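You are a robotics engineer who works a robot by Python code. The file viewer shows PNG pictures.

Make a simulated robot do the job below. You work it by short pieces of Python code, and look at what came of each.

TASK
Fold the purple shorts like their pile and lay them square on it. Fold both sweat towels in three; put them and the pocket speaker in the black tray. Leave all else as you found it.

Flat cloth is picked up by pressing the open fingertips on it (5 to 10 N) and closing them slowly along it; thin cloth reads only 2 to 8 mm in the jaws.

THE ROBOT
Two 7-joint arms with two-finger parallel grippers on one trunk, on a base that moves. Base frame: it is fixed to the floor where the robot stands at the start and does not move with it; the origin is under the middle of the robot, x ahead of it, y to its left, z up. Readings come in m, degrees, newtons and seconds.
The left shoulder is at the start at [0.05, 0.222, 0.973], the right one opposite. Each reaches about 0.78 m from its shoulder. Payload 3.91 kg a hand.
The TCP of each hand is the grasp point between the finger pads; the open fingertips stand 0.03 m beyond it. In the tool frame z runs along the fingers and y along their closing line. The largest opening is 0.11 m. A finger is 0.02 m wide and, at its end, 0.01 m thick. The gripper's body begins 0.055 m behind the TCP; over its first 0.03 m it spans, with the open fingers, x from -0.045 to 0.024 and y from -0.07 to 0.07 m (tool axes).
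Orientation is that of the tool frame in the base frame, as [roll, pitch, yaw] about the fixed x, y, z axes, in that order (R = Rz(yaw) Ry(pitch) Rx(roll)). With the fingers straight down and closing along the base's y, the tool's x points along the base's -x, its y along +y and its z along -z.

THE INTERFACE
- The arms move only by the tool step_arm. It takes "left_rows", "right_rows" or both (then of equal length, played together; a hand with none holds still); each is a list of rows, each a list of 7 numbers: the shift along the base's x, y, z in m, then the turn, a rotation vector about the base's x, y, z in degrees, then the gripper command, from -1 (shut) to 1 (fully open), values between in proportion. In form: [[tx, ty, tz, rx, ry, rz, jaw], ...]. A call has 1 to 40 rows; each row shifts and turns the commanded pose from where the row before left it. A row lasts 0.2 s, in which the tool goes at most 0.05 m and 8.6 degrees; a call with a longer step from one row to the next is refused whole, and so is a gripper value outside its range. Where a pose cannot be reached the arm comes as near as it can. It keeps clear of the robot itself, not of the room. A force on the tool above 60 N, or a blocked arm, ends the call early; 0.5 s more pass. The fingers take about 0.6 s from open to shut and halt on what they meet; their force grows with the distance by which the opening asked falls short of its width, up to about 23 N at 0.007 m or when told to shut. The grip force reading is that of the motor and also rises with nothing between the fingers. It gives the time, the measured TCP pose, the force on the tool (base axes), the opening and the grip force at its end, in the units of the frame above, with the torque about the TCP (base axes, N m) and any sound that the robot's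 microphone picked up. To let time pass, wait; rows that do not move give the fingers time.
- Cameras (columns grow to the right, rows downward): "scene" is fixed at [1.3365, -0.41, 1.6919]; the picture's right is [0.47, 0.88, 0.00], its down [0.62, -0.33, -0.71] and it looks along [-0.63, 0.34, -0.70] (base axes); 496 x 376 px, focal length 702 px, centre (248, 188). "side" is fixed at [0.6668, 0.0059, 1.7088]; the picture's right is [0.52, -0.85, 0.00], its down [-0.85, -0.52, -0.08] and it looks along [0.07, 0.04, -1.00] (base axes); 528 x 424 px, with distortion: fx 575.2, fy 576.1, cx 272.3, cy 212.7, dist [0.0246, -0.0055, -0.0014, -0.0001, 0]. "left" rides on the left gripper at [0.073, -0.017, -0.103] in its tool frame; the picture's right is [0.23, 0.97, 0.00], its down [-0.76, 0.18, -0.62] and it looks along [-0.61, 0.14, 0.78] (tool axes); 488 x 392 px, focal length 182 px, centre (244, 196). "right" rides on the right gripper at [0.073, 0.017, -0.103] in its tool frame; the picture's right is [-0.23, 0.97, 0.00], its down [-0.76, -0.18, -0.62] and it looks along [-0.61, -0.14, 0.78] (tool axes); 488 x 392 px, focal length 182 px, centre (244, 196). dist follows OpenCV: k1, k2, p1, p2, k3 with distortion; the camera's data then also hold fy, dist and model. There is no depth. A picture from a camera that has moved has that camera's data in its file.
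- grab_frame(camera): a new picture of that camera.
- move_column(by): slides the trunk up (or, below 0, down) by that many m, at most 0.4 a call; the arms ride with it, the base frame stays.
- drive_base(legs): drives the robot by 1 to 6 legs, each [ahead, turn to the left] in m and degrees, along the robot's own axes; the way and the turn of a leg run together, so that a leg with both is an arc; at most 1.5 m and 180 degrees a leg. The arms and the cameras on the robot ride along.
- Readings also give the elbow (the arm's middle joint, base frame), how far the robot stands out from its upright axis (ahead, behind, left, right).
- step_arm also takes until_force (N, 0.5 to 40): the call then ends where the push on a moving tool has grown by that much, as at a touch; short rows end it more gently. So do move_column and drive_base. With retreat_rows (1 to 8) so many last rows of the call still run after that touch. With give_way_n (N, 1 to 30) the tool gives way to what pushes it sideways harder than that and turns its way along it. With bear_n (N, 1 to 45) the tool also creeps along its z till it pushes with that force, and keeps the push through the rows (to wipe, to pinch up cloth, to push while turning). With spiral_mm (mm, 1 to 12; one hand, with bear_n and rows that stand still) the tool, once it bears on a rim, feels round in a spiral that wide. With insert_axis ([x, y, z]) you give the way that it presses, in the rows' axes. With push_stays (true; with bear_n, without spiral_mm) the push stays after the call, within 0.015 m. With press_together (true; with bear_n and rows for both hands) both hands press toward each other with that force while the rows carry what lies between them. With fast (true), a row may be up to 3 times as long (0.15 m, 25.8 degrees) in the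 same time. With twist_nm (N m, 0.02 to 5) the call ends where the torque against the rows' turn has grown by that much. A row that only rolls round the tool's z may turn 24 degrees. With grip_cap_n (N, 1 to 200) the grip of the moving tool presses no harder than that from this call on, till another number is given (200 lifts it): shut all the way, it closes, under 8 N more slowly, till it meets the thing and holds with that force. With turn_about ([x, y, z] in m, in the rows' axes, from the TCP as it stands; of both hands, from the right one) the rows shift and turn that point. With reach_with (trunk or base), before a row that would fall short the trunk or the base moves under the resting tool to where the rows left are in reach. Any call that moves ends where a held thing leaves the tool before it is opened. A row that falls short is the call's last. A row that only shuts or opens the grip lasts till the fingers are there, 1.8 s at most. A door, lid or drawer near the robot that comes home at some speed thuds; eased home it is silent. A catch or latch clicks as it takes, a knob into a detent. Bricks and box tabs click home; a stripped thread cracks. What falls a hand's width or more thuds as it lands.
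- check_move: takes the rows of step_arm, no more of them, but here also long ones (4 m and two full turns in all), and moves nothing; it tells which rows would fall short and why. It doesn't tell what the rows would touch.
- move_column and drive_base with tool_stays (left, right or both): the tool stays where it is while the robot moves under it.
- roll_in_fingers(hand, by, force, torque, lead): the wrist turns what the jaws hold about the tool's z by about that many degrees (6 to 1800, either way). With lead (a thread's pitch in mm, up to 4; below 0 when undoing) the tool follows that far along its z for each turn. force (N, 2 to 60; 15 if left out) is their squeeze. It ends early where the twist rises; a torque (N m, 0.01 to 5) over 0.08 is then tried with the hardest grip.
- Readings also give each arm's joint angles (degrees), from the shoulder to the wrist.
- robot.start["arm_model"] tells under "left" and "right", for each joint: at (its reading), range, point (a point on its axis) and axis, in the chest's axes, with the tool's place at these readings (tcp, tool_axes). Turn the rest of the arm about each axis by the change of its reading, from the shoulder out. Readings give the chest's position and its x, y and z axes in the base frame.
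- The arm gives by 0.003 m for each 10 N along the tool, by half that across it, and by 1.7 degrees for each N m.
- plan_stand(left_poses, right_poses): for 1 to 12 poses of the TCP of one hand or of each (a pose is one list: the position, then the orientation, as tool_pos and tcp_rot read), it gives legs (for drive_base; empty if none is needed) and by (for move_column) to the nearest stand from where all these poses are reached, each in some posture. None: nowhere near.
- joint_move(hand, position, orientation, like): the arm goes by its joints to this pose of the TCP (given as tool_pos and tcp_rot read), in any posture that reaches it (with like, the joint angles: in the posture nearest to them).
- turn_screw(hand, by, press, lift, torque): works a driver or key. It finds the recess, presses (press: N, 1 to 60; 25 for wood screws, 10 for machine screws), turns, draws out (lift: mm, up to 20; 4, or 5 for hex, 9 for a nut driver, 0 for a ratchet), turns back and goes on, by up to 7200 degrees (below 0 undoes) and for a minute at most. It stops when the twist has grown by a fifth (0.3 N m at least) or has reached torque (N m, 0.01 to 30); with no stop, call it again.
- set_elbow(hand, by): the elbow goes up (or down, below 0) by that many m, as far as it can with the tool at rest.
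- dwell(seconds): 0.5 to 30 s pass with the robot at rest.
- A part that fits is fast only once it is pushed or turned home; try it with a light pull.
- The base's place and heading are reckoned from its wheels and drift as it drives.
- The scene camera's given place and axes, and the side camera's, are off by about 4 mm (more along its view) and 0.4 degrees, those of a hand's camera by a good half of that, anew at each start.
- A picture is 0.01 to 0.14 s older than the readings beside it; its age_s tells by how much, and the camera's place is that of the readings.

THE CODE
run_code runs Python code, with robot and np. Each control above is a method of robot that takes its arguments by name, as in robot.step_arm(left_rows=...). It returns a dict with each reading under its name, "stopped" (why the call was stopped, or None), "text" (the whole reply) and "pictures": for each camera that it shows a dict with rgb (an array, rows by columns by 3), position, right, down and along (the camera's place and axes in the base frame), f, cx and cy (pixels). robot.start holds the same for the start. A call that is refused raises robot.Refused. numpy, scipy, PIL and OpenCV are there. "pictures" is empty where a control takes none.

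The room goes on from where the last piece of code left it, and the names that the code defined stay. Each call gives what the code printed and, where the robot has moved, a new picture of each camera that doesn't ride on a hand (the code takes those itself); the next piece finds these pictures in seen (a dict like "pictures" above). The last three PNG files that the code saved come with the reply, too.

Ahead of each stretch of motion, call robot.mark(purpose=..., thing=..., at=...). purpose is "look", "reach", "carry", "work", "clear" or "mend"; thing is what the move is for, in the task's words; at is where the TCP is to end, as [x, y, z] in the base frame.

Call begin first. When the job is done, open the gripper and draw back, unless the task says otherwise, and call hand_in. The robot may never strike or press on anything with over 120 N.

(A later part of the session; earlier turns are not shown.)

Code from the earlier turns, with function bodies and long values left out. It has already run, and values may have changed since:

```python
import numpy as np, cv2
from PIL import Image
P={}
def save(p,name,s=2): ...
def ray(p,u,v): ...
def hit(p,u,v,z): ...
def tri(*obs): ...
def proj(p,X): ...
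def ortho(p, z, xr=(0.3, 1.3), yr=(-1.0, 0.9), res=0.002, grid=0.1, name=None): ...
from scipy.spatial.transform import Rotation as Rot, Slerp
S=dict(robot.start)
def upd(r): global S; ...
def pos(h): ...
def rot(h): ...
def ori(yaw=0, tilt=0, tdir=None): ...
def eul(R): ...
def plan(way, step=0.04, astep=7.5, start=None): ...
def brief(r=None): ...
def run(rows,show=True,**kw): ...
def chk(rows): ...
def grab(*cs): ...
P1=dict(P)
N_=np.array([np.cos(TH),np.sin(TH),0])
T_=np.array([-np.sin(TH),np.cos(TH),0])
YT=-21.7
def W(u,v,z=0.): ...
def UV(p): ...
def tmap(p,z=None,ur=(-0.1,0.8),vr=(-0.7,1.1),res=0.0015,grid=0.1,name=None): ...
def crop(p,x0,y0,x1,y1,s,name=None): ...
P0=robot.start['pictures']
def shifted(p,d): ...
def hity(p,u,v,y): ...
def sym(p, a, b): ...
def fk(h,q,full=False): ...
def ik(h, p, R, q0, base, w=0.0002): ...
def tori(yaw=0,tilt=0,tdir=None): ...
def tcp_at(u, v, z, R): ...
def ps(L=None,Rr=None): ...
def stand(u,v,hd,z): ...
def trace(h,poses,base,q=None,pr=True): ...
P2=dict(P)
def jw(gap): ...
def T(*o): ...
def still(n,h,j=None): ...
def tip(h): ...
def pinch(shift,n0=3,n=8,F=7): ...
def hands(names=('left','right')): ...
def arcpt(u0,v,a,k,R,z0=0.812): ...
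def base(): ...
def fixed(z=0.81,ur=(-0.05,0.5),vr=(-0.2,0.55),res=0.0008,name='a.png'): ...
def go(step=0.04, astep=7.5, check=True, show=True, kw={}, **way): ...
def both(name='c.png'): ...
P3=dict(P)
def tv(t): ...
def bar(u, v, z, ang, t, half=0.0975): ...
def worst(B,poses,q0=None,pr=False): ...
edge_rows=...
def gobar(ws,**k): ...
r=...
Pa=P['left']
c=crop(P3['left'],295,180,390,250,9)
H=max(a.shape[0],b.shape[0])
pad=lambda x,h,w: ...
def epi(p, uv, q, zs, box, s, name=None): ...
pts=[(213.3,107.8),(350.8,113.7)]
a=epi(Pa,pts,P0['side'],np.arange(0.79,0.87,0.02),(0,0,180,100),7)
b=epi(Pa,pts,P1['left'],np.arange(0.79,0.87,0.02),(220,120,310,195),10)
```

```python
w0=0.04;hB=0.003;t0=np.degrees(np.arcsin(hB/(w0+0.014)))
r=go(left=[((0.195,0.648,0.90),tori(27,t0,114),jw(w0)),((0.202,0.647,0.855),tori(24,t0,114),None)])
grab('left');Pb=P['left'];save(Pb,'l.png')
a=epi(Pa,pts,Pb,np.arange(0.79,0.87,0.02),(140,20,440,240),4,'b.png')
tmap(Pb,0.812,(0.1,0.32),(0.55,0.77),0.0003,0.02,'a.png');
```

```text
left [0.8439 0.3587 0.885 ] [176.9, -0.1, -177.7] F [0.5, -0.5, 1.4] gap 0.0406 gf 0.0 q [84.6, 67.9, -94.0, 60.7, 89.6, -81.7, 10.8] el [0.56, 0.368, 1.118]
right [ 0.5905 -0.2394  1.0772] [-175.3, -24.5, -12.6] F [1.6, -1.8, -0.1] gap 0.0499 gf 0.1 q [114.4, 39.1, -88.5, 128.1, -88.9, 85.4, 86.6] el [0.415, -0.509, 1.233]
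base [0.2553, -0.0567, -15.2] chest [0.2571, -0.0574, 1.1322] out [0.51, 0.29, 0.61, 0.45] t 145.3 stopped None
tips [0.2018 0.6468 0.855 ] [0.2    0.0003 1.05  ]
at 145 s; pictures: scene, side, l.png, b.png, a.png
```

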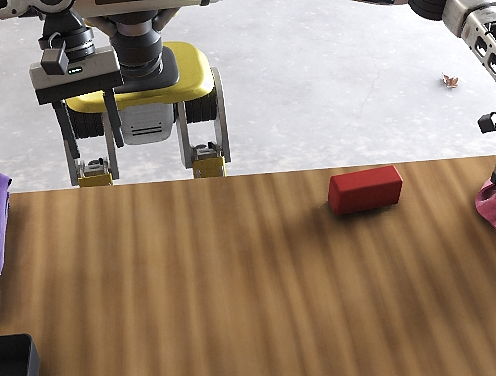

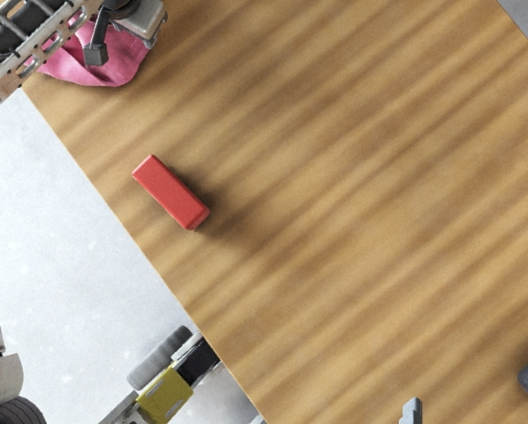

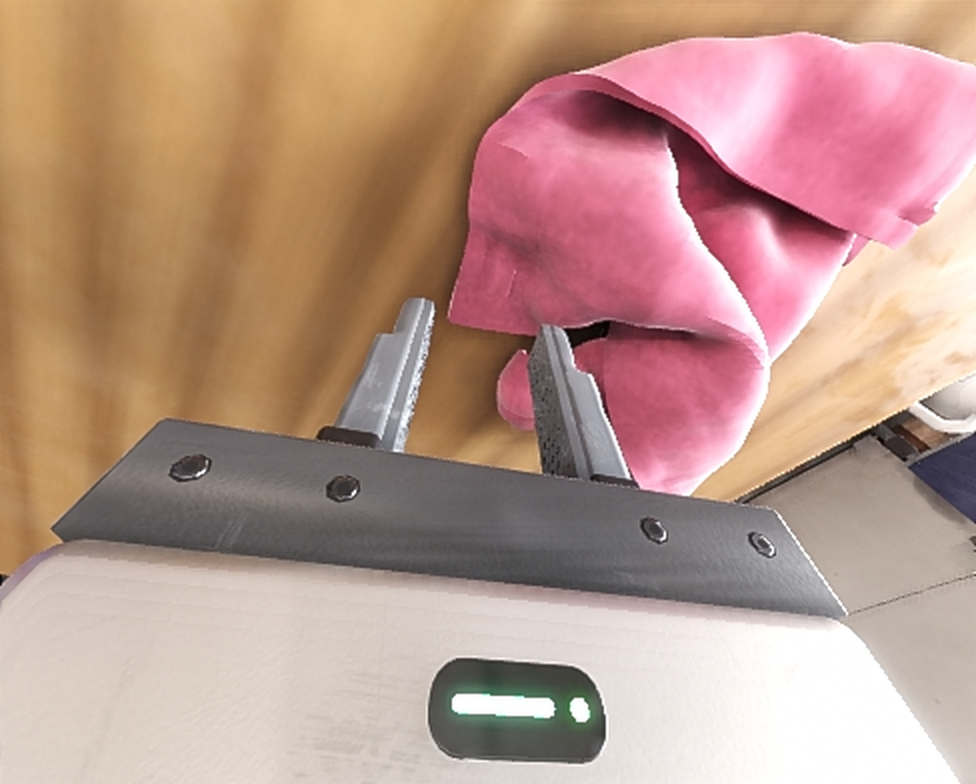

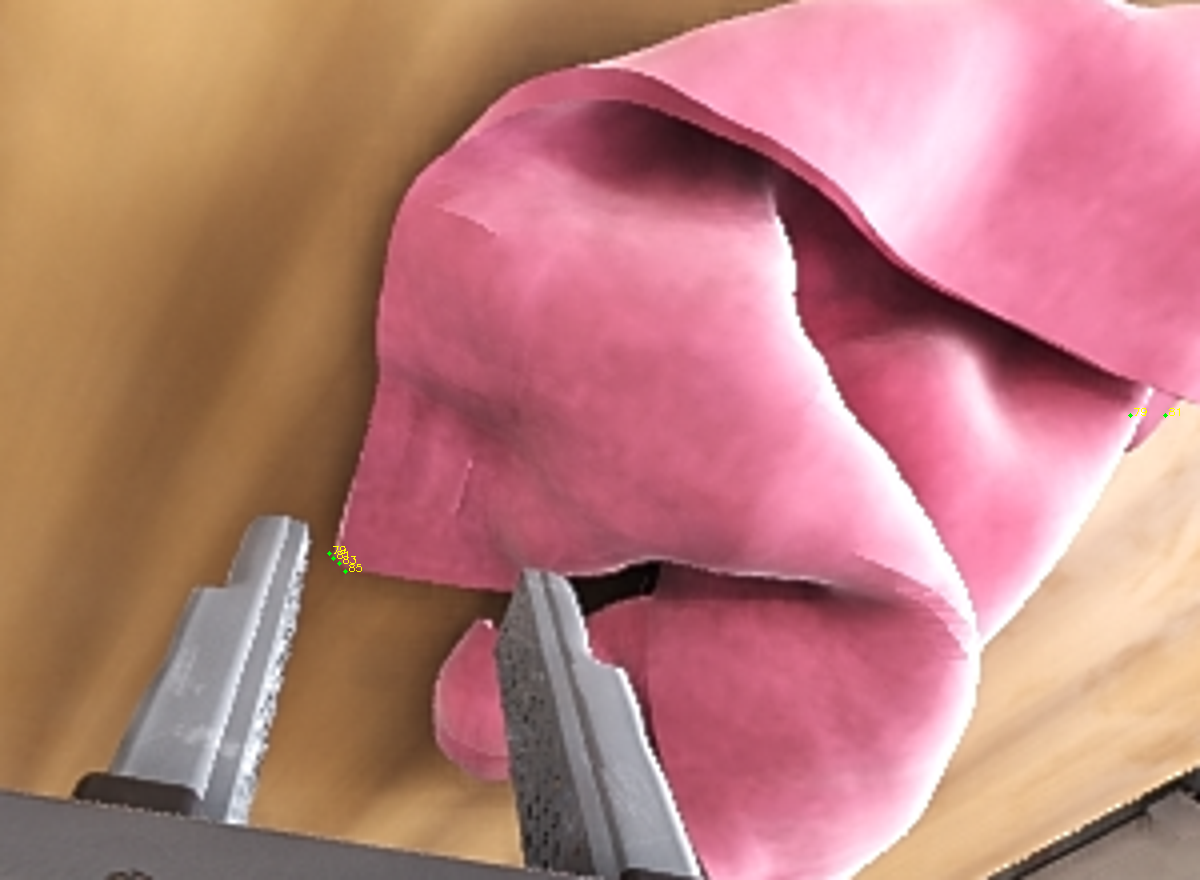

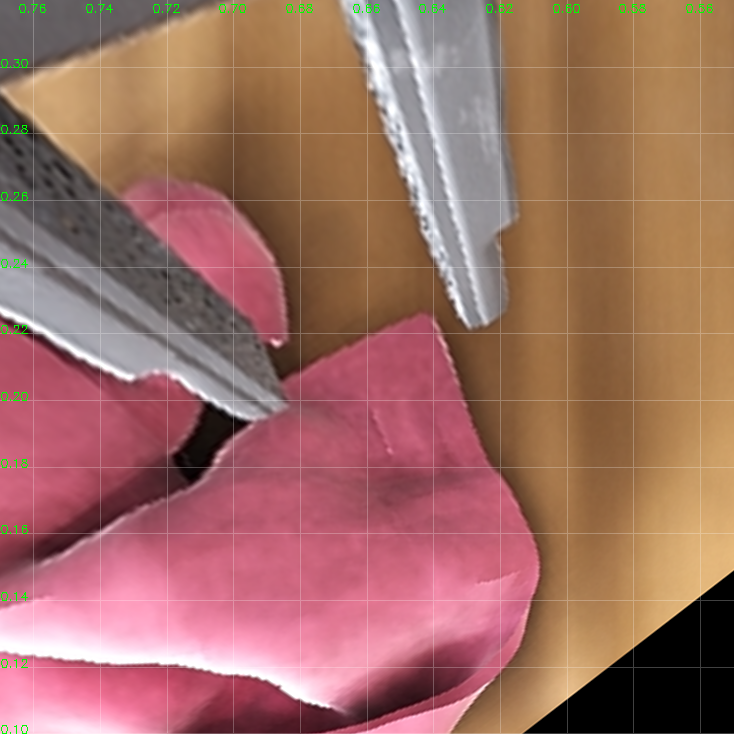

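```python
def az(a): a=np.radians(a);return np.cos(a)*N_+np.sin(a)*T_
r=go(left=[((0.200,0.646,0.825),None,None),((0.200,0.646,0.808),None,None,2)])
r=run({'left':still(5,'left')},bear_n=7,insert_axis=[0,0,-1],show=False);print(tip('left'),S['left_contact_force']);grab('left');a=P['left']['rgb']
r=run({'left':edge_rows('left',lambda t:tori(24,t,114),az(114),w0,hB,share=0.5,n=7,w1=0.006)},bear_n=7,insert_axis=[0,0,-1]);print(tip('left'))
robot.mark(purpose='work',thing='pink sweat towel',at=W(0.28,0.25,1.36).tolist())
grab('left');b=P['left']['rgb']
r=go(step=0.03,left=[((0.205,0.64,0.87),tori(28,5,100),None)])
grab('left');Image.fromarray(np.hstack([a[:280,100:],b[:280,100:],P['left']['rgb'][:280,100:]])).resize((1746,420),Image.BICUBIC).save('a.png')
```

```text
left [0.8418 0.3585 0.8385] [176.9, 0.0, -177.6] F [-0.2, -1.3, 1.1] gap 0.0406 gf 0.1 q [78.2, 66.3, -94.1, 58.5, 90.7, -75.3, 10.3] el [0.564, 0.363, 1.103]
right [ 0.5905 -0.2394  1.0771] [-175.3, -24.5, -12.6] F [1.2, -1.2, 0.8] gap 0.0499 gf 0.1 q [114.4, 39.1, -88.5, 128.1, -88.9, 85.4, 86.6] el [0.415, -0.509, 1.233]
base [0.2552, -0.0567, -15.2] chest [0.2572, -0.0574, 1.1322] out [0.5, 0.29, 0.61, 0.45] t 146.3 stopped None
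tips [0.1999 0.6458 0.8085] [0.2    0.0003 1.0499]
[0.2002 0.6461 0.8025] [0.4, 0.7, 4.7]
left [0.8425 0.3626 0.8319] [171.3, 0.0, -177.5] F [-1.9, -1.5, 9.0] gap 0.0064 gf 6.1 q [77.8, 65.0, -95.2, 59.3, 85.2, -75.3, 14.2] el [0.568, 0.3591, 1.1]
right [ 0.5901 -0.2398  1.0772] [-175.3, -24.5, -12.6] F [1.2, -1.2, 0.8] gap 0.0499 gf 0.0 q [114.4, 39.1, -88.5, 128.1, -88.9, 85.4, 86.6] el [0.415, -0.509, 1.233]
base [0.2553, -0.0567, -15.2] chest [0.2567, -0.0579, 1.1322] out [0.51, 0.29, 0.61, 0.45] t 154.6 stopped None
[0.1979 0.6526 0.8022]
left [0.843  0.3509 0.8959] [175.2, 1.4, -173.8] F [-0.6, -0.4, -0.5] gap 0.0043 gf 22.9 q [83.9, 68.9, -90.7, 65.1, 85.6, -83.5, 18.3] el [0.556, 0.372, 1.119]
right [ 0.5906 -0.2394  1.0771] [-175.3, -24.5, -12.6] F [1.6, -1.0, 0.3] gap 0.0499 gf 0.1 q [114.4, 39.1, -88.5, 128.1, -88.9, 85.4, 86.6] el [0.415, -0.509, 1.233]
base [0.2553, -0.0567, -15.2] chest [0.2573, -0.0574, 1.1322] out [0.51, 0.29, 0.6, 0.45] t 156.2 stopped None
tips [0.204  0.6403 0.866 ] [0.2001 0.0003 1.0499]
at 156 s; pictures: scene, side, a.png
```

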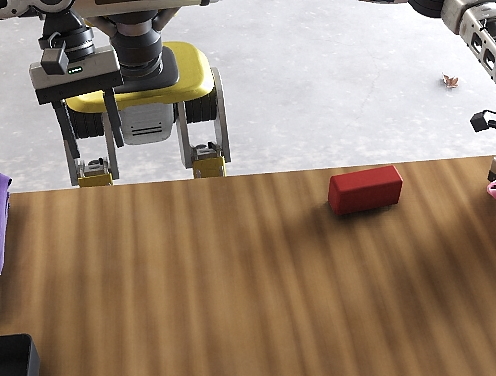

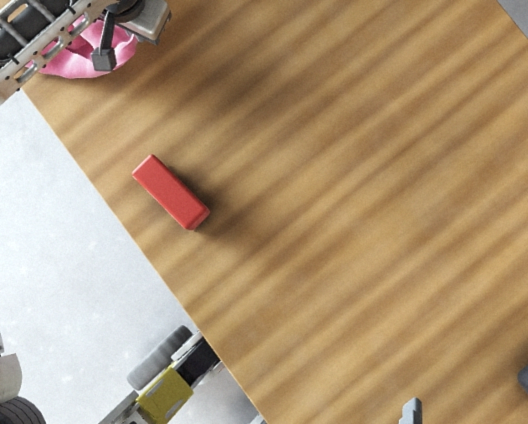

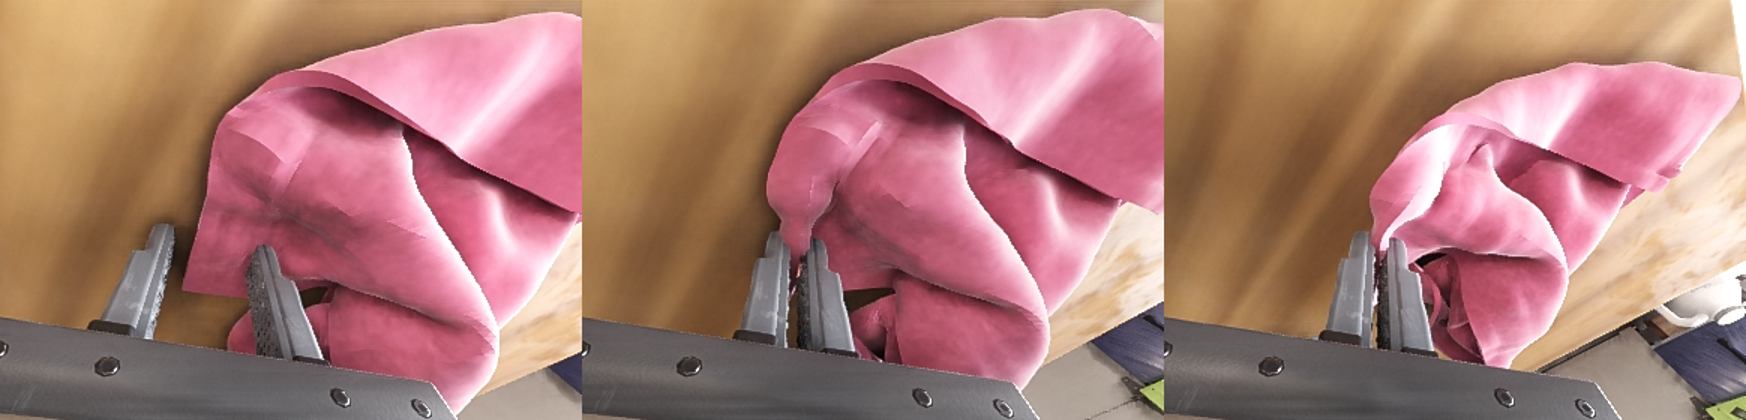

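```python
r=go(left=[((0.20,0.66,1.05),tori(45,12,45),None),((0.21,0.64,1.22),tori(60,24,40),None)],
     right=[((0.24,-0.02,1.04),tori(-140,45,45),None),((0.27,-0.03,1.02),tori(-110,75,70),jw(0.07))])
if r:
    r=upd(robot.move_column(by=0.10));print(r['stopped'],tip('left'))
    r=go(left=[((0.27,0.45,1.34),tori(75,26,20),None),((0.30,0.25,1.34),tori(90,26,0),None)])
    grab('scene','side','left','right');crop(P['scene'],100,0,420,376,3,'a.png');save(P['right'],'r.png');save(P['left'],'l.png')
```

```text
left [0.8373 0.3481 1.2477] [-171.3, 22.5, -139.9] F [-2.1, -0.3, -0.8] gap 0.0041 gf 23.3 q [122.7, 61.7, -76.8, 61.2, 69.1, -112.9, 44.3] el [0.557, 0.353, 1.222]
right [ 0.6382 -0.3157  1.0277] [-179.6, -75.1, 47.5] F [0.9, 0.3, -0.5] gap 0.0699 gf 0.0 q [69.1, 75.4, -78.4, 121.5, -41.1, 19.8, -60.8] el [0.258, -0.581, 1.103]
base [0.2552, -0.0566, -15.2] chest [0.2574, -0.0572, 1.1331] out [0.49, 0.29, 0.58, 0.57] t 159.0 stopped None
tips [0.2096 0.6409 1.2203] [ 0.2708 -0.0302  1.02  ]
None [0.2099 0.6409 1.3184]
left [ 0.7762 -0.0403  1.368 ] [-154.1, -0.1, -111.7] F [-0.8, -0.8, -3.0] gap 0.0043 gf 22.6 q [127.0, 31.1, -84.9, 78.3, 99.3, -100.4, 133.0] el [0.603, 0.22, 1.393]
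right [ 0.6372 -0.3152  1.1274] [-179.8, -75.1, 47.8] F [0.6, 2.4, 1.2] gap 0.0699 gf 0.0 q [67.2, 75.4, -76.3, 121.7, -42.7, 20.1, -59.4] el [0.257, -0.581, 1.2]
base [0.2552, -0.0567, -15.2] chest [0.2573, -0.0572, 1.2322] out [0.52, 0.29, 0.42, 0.57] t 163.6 stopped None
tips [0.3002 0.2495 1.341 ] [ 0.2696 -0.0301  1.1197]
at 164 s; pictures: scene, side, a.png, r.png, l.png
```

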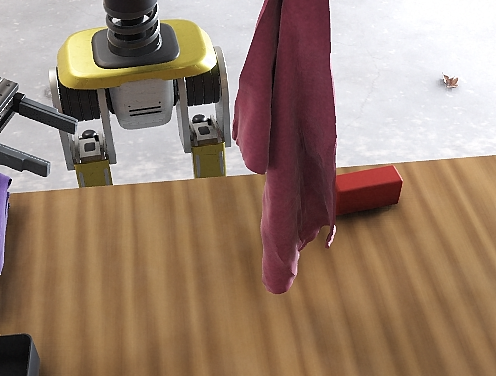

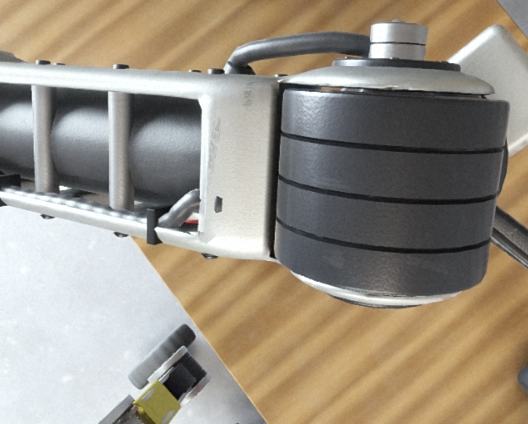

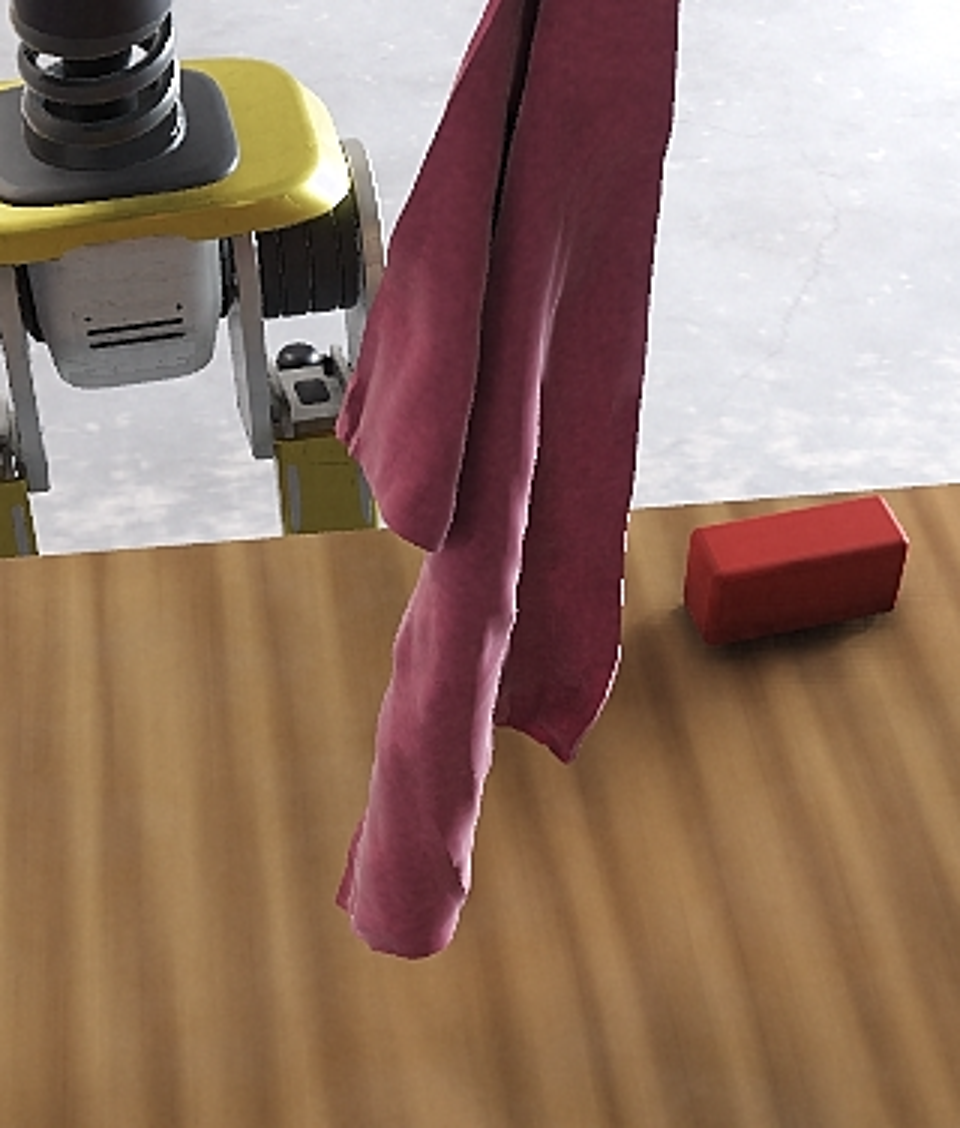

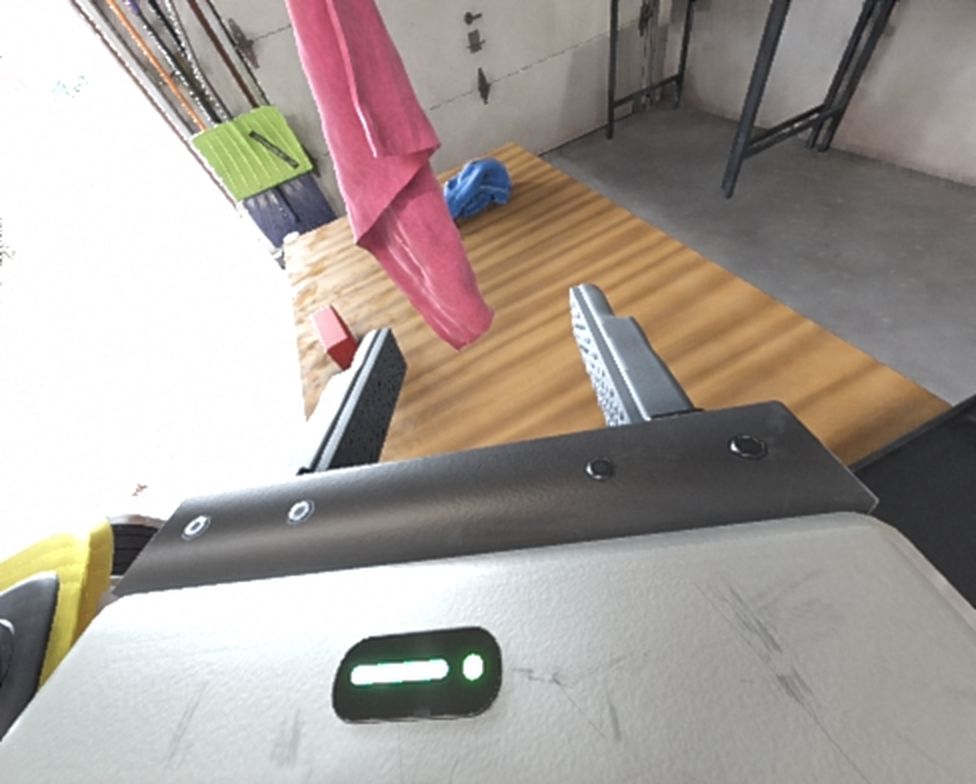

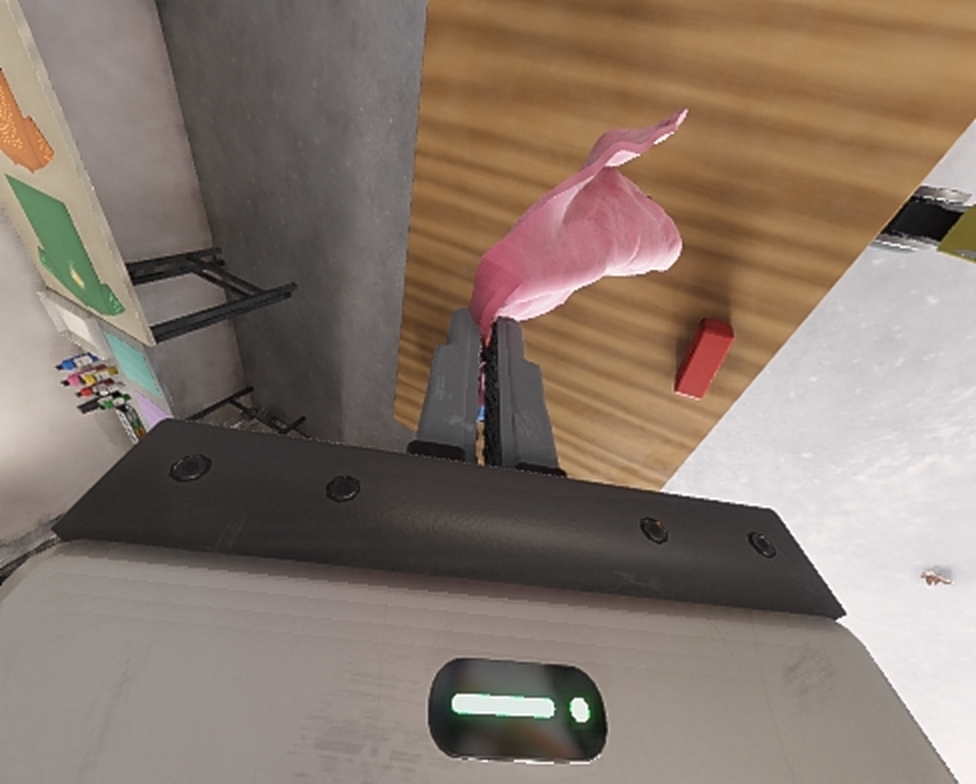

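```python
upd(robot.dwell(seconds=1.5))
grab('scene','left','right');a0=P['scene']['rgb'].astype(int);grab('scene');print(np.abs(a0-P['scene']['rgb']).mean())
crop(P['scene'],200,0,360,330,4,'a.png');crop(P['right'],130,0,270,190,6,'b.png');crop(P['left'],220,30,370,180,6,'c.png');
```

```text
3.3526134608785174
at 171 s; pictures: scene, side, a.png, b.png, c.png
```

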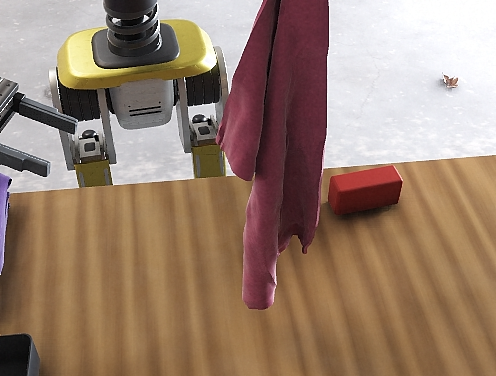

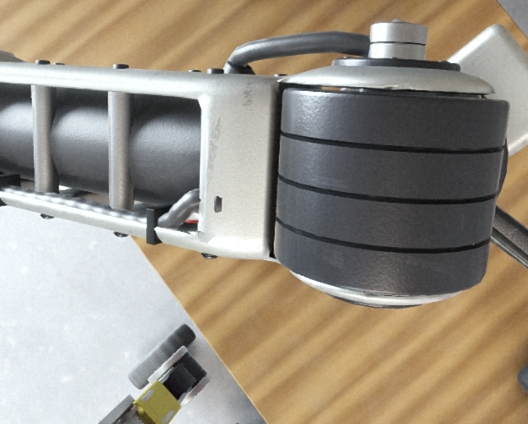

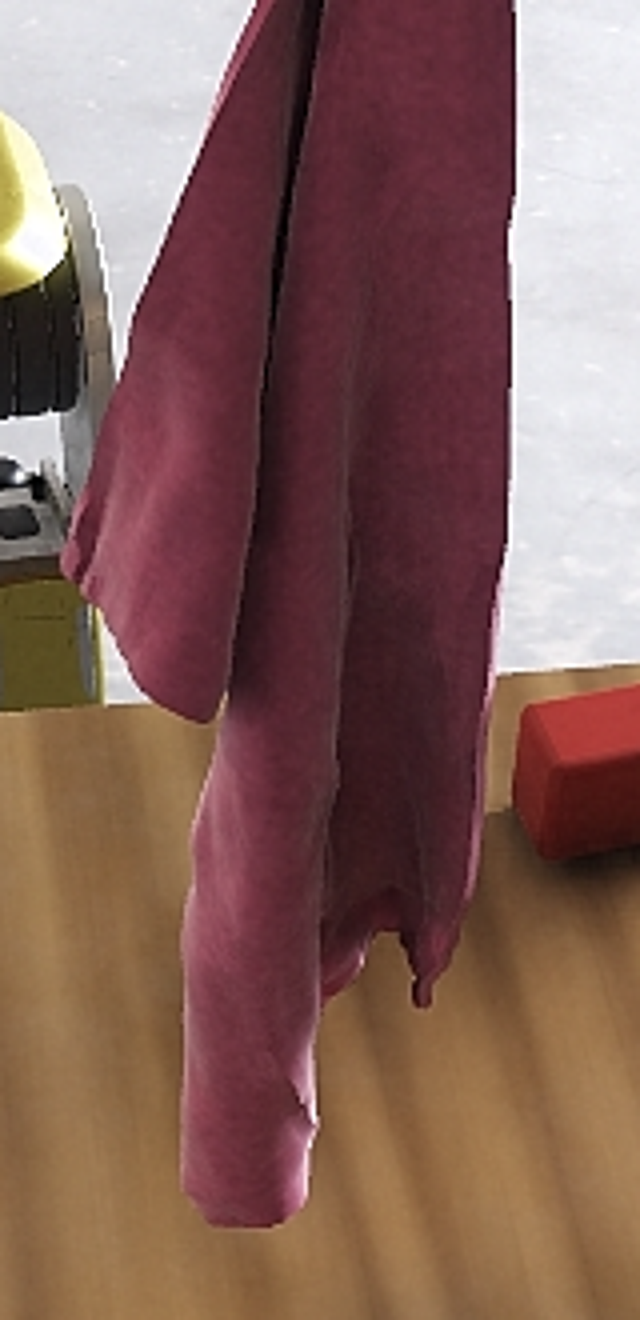

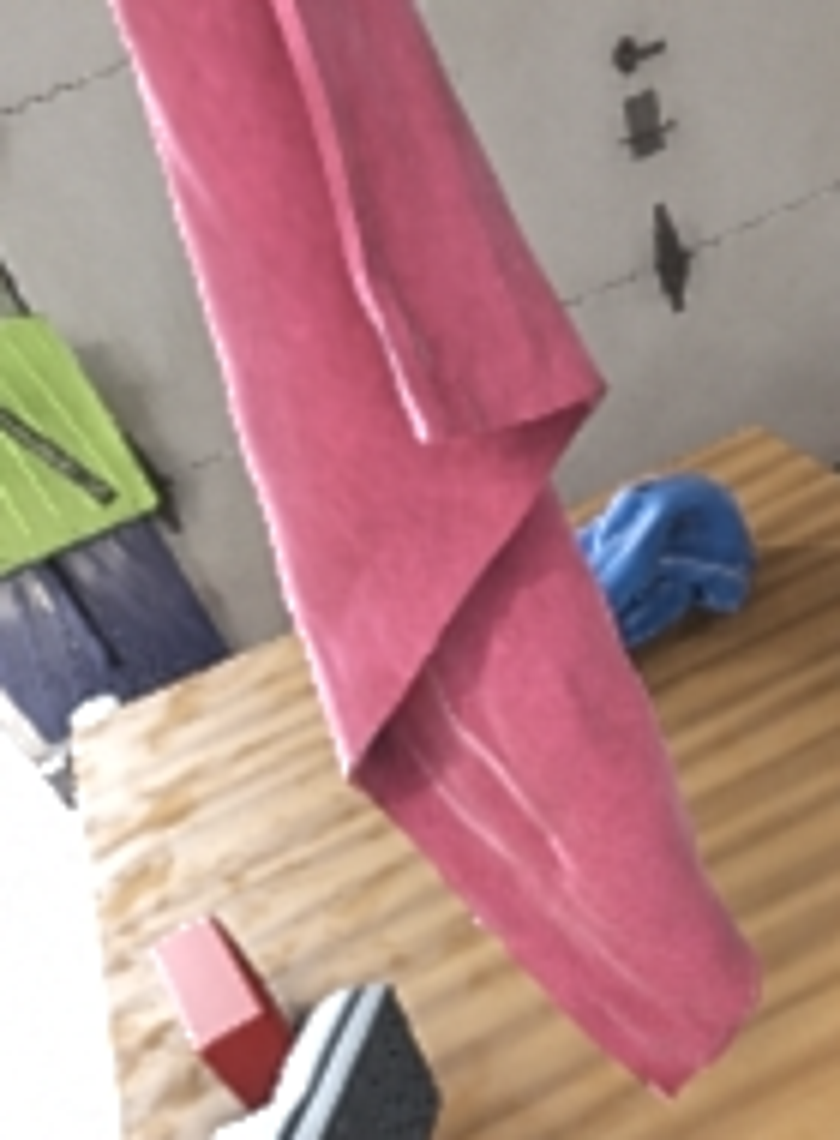

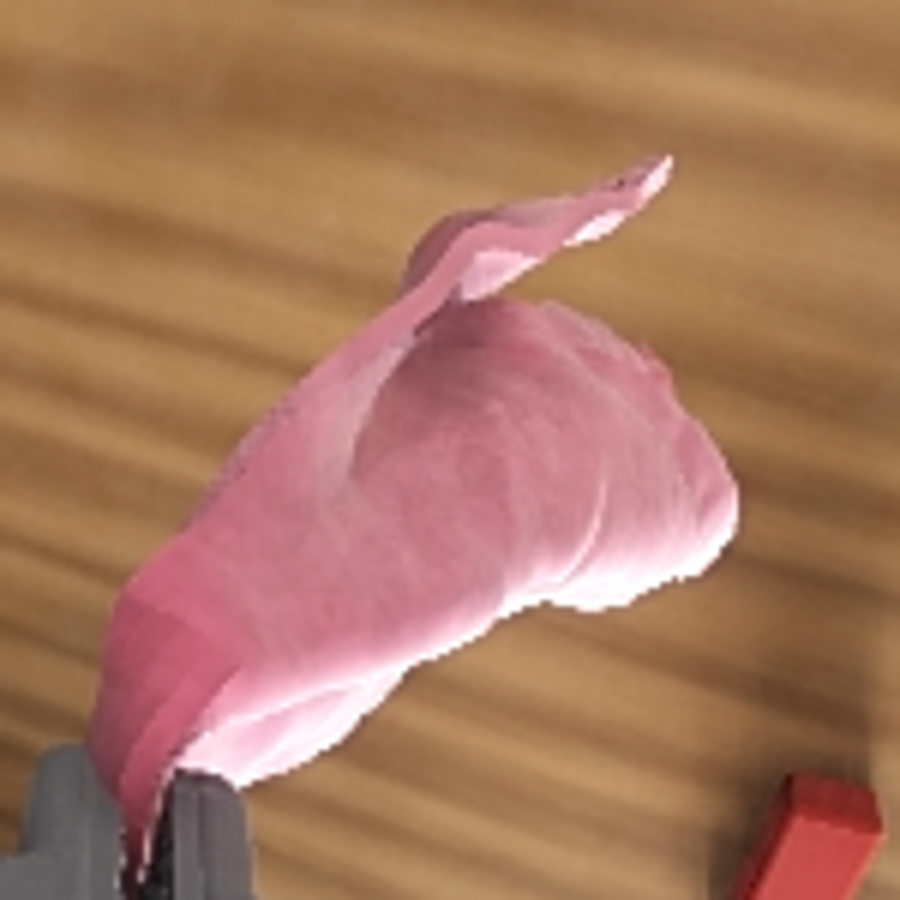

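```python
C2=T((P['scene'],215.5,141.3),(P['right'],200.7,73.8),(P['left'],331.7,56.3));print('C2',C2)
print('fold',T((P['scene'],252.5,180),(P['right'],231,65)))
print('edge up',T((P['scene'],232.5,82),(P['right'],188.5,46)))
print('C3',T((P['scene'],305.5,252),(P['right'],209.5,153)))
print('bottom',T((P['scene'],258,306),(P['right'],245,178)))
def pinkmask(p):
    a=p['rgb'].astype(int);return (a[...,0]-a[...,1]>30)&(a[...,2]>a[...,1]+3)
for i in range(5):
    grab('scene');m=pinkmask(P['scene'])[100:200,190:300];ys,xs=np.nonzero(m);print(xs.min()+190,end=' ')
```

```text
C2 (array([0.2896, 0.1522, 1.1328]), [0.0071, 0.0052, 0.0034])
fold (array([0.3468, 0.1886, 1.1171]), [0.0055, 0.0055])
edge up (array([0.2766, 0.1681, 1.1817]), [0.0181, 0.0181])
C3 (array([0.2661, 0.2853, 0.8997]), [0.0214, 0.0214])
bottom (array([0.3199, 0.2072, 0.8351]), [0.0134, 0.0134])
215 216 216 217 217
at 175 s; pictures: none, as the robot has not moved
```

```python
def V(d): d=np.array(d,float);return d[0]*N_+d[1]*T_+np.array([0,0,d[2]])
def frame(z,x):
    z=V(z);z/=np.linalg.norm(z);x=V(x);x-=z*(x@z);x/=np.linalg.norm(x);return Rot.from_matrix(np.stack([x,np.cross(z,x),z],1))
Rg=frame((0.83,0.53,-0.22),(0,0.25,0.95));G=np.array([0.313,0.173,1.141]);dz=np.array([0.83,0.53,-0.22]);dz/=np.linalg.norm(dz)
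robot.mark(purpose='reach',thing='pink sweat towel',at=tcp_at(*G,Rg).tolist())
r=go(right=[(G-0.15*dz+[0.02,-0.03,0],Rg,jw(0.055)),(G-0.06*dz,Rg,None)])
grab('right','scene','left');Pr=P['right']
def mark(p,X,col=(0,255,0)):
    im=p['rgb'].copy()
    for x in np.atleast_2d(X):
        a=proj(p,W(*x));cv2.circle(im,(int(round(a[0])),int(round(a[1]))),1,col,-1)
    return im
save(mark(Pr,[C2[0],G]),'r.png');crop({'rgb':mark(P['scene'],[C2[0],tip('right')])},130,30,330,230,5,'a.png');crop({'rgb':mark(P['left'],[C2[0]])},220,0,420,180,5,'c.png');
```

```text
NOT RUN: right hand would fall short: row 3, 4, 5 (row 3: joint 4 at its end (1 is at the shoulder); short by 0.009 m and 2.0 degrees; another posture of the arm reaches the last pose; with reach_with the robot looks for a place from which the rows are in reach)
at 176 s; pictures: scene, side, r.png, a.png, c.png
```

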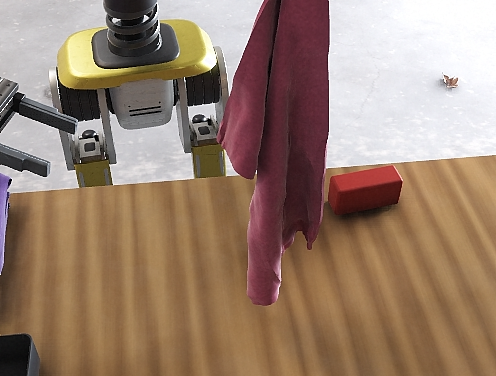

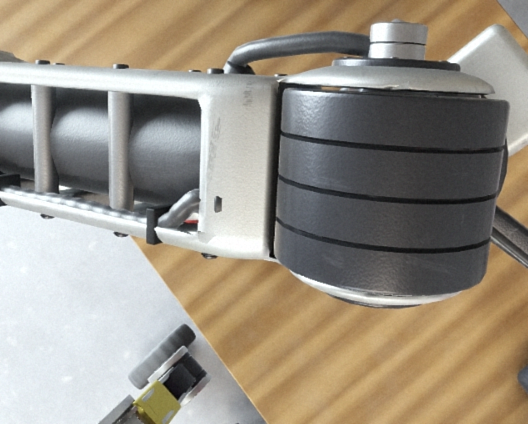

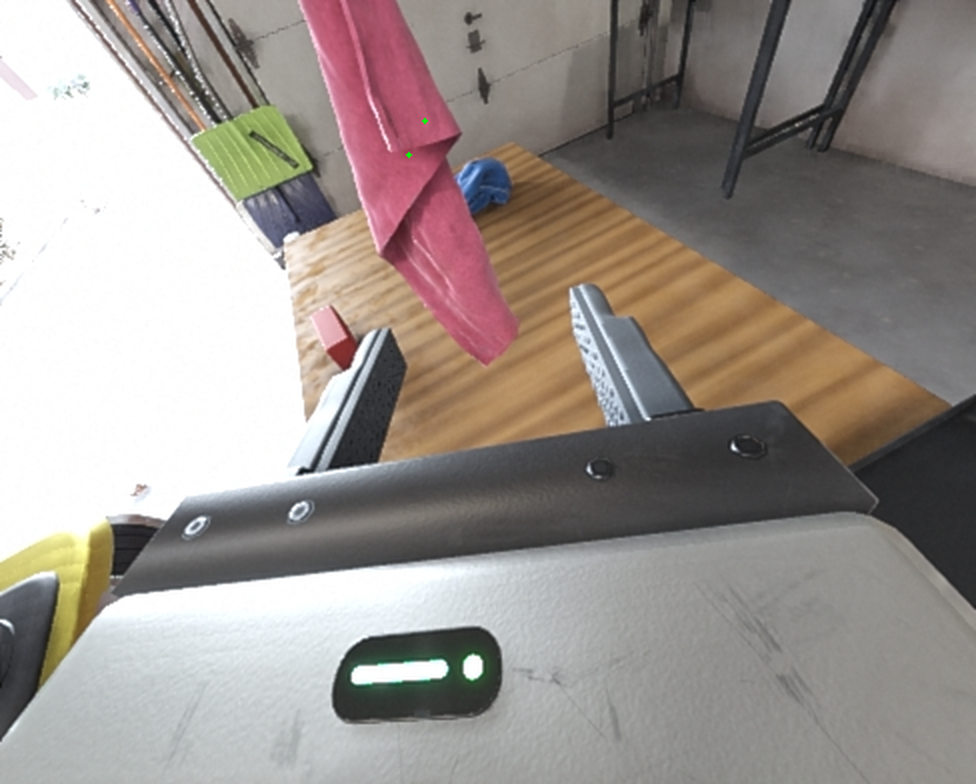

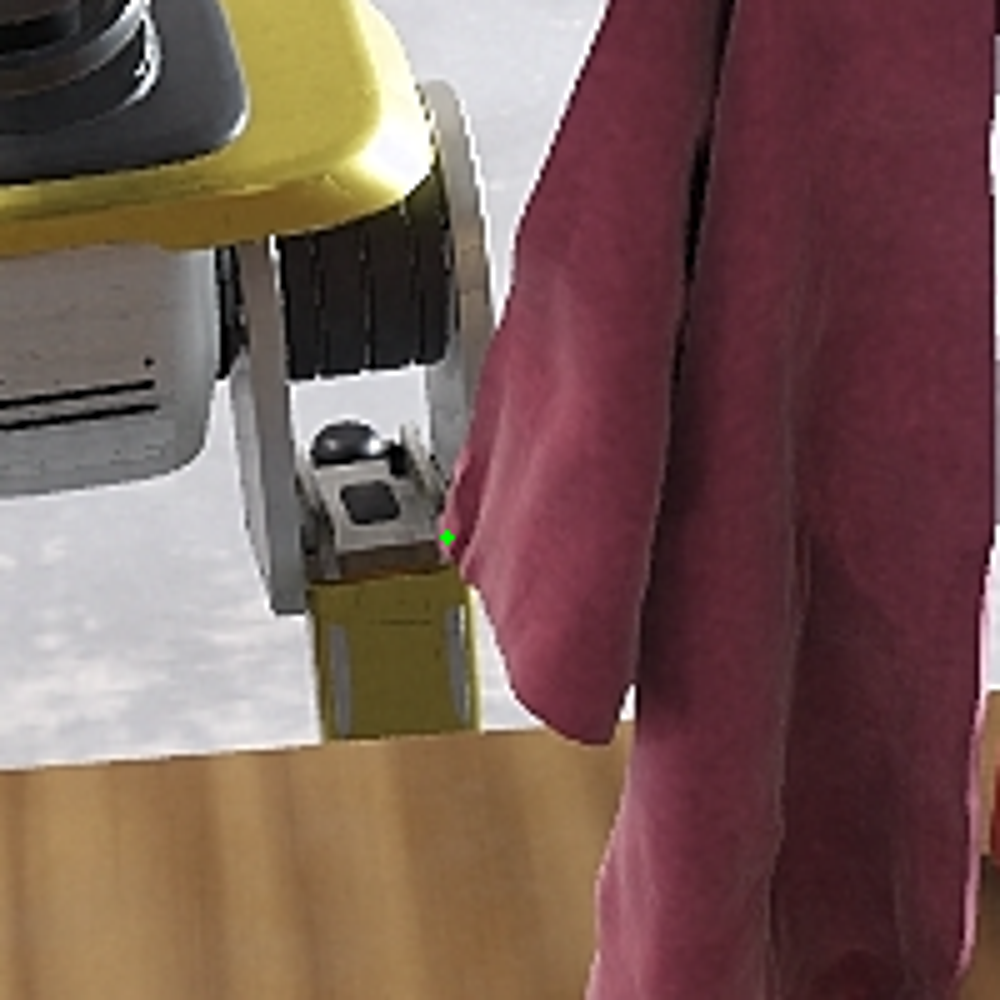

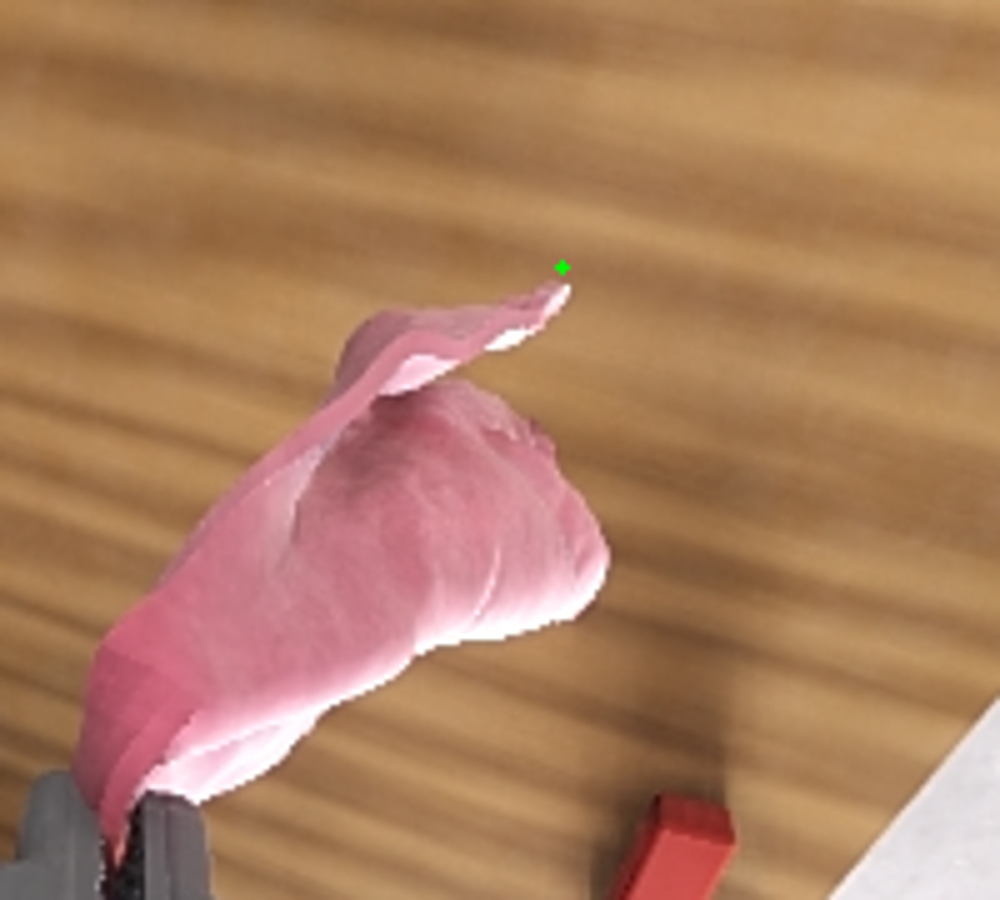

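```python
def mid(Ra,Rb,f=0.5): return Slerp([0,1],Rot.concatenate([Ra,Rb]))(f)
G=np.array([0.309,0.174,1.143])
r=go(right=[((0.255,0.085,1.15),mid(rot('right'),Rg,0.7),jw(0.055)),(G-0.06*dz,Rg,None)])
if r:
    grab('right','scene','left');Pr=P['right']
    save(mark(Pr,[C2[0],G]),'r.png');crop({'rgb':mark(P['scene'],[C2[0],tip('right')])},130,30,330,230,5,'a.png');crop({'rgb':mark(P['left'],[C2[0]])},220,0,420,180,5,'c.png')
```

```text
NOT RUN: right hand would fall short: row 5, 6 (row 5: joint 5 at its end (1 is at the shoulder); short by 0.025 m and 4.0 degrees; another posture of the arm reaches the last pose; with reach_with the robot looks for a place from which the rows are in reach)
at 176 s; pictures: scene, side
```

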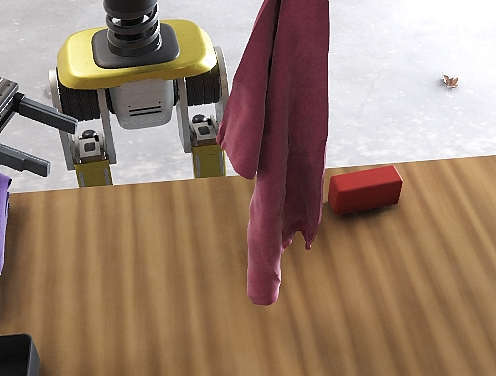

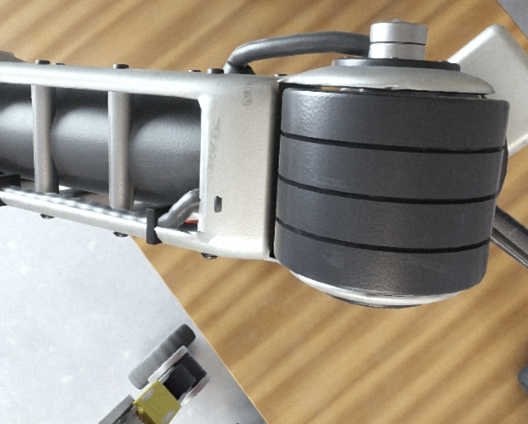

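```python
def can(step=0.04,astep=7.5,**way):
    w={}
    for h,ws in way.items():
        R=rot(h);w[h]=[]
        for x in ws:
            R=x[1] if x[1] is not None else R
            w[h].append((None if x[0] is None else tcp_at(*x[0],R),x[1],*x[2:]))
    rows=plan(w,step,astep);c=robot.check_move(**{h+'_rows':v[:40] for h,v in rows.items()})
    return 'every row is in reach' in c['text'],c['text'][:140]
def dirv(a,p): a,p=np.radians([a,p]);return np.array([np.cos(a)*np.cos(p),np.sin(a)*np.cos(p),-np.sin(p)])
found=None
for a,p in[(40,22),(45,22),(40,30),(48,30),(55,25)]:
    dz=dirv(a,p);Rg=frame(dz,(0,0.15,0.95))
    ws=[((0.262,0.085,1.16),mid(rot('right'),Rg,0.7),jw(0.055)),(G-0.06*dz,Rg,None)]
    ok=can(right=ws+[(G,Rg,None)]);print(a,p,ok)
    if ok[0]: found=ws;break
if found:
    r=go(right=found)
    grab('right','scene','left');Pr=P['right']
    save(mark(Pr,[C2[0],G]),'r.png');crop({'rgb':mark(P['scene'],[C2[0],tip('right')])},130,30,330,230,5,'a.png');crop({'rgb':mark(P['left'],[C2[0]])},220,0,420,180,5,'c.png')
```

```text
40 22 (True, 'every row is in reach')
left [ 0.776  -0.0404  1.3682] [-154.1, 0.0, -111.8] F [0.5, -2.3, 0.5] gap 0.0043 gf 22.6 q [127.0, 31.2, -84.9, 78.1, 99.3, -100.5, 132.8] el [0.603, 0.22, 1.392]
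right [ 0.6888 -0.1456  1.177 ] [163.0, -67.0, 37.1] F [1.2, 0.0, -1.9] gap 0.0548 gf 0.2 q [82.8, 29.9, -79.4, 129.0, -153.0, 70.6, 63.8] el [0.469, -0.482, 1.202]
base [0.2552, -0.0567, -15.2] chest [0.257, -0.0578, 1.2314] out [0.52, 0.29, 0.42, 0.42] t 178.4 stopped None
tips [0.3    0.2494 1.3412] [0.266  0.1374 1.1658]
at 179 s; pictures: scene, side, r.png, a.png, c.png
```

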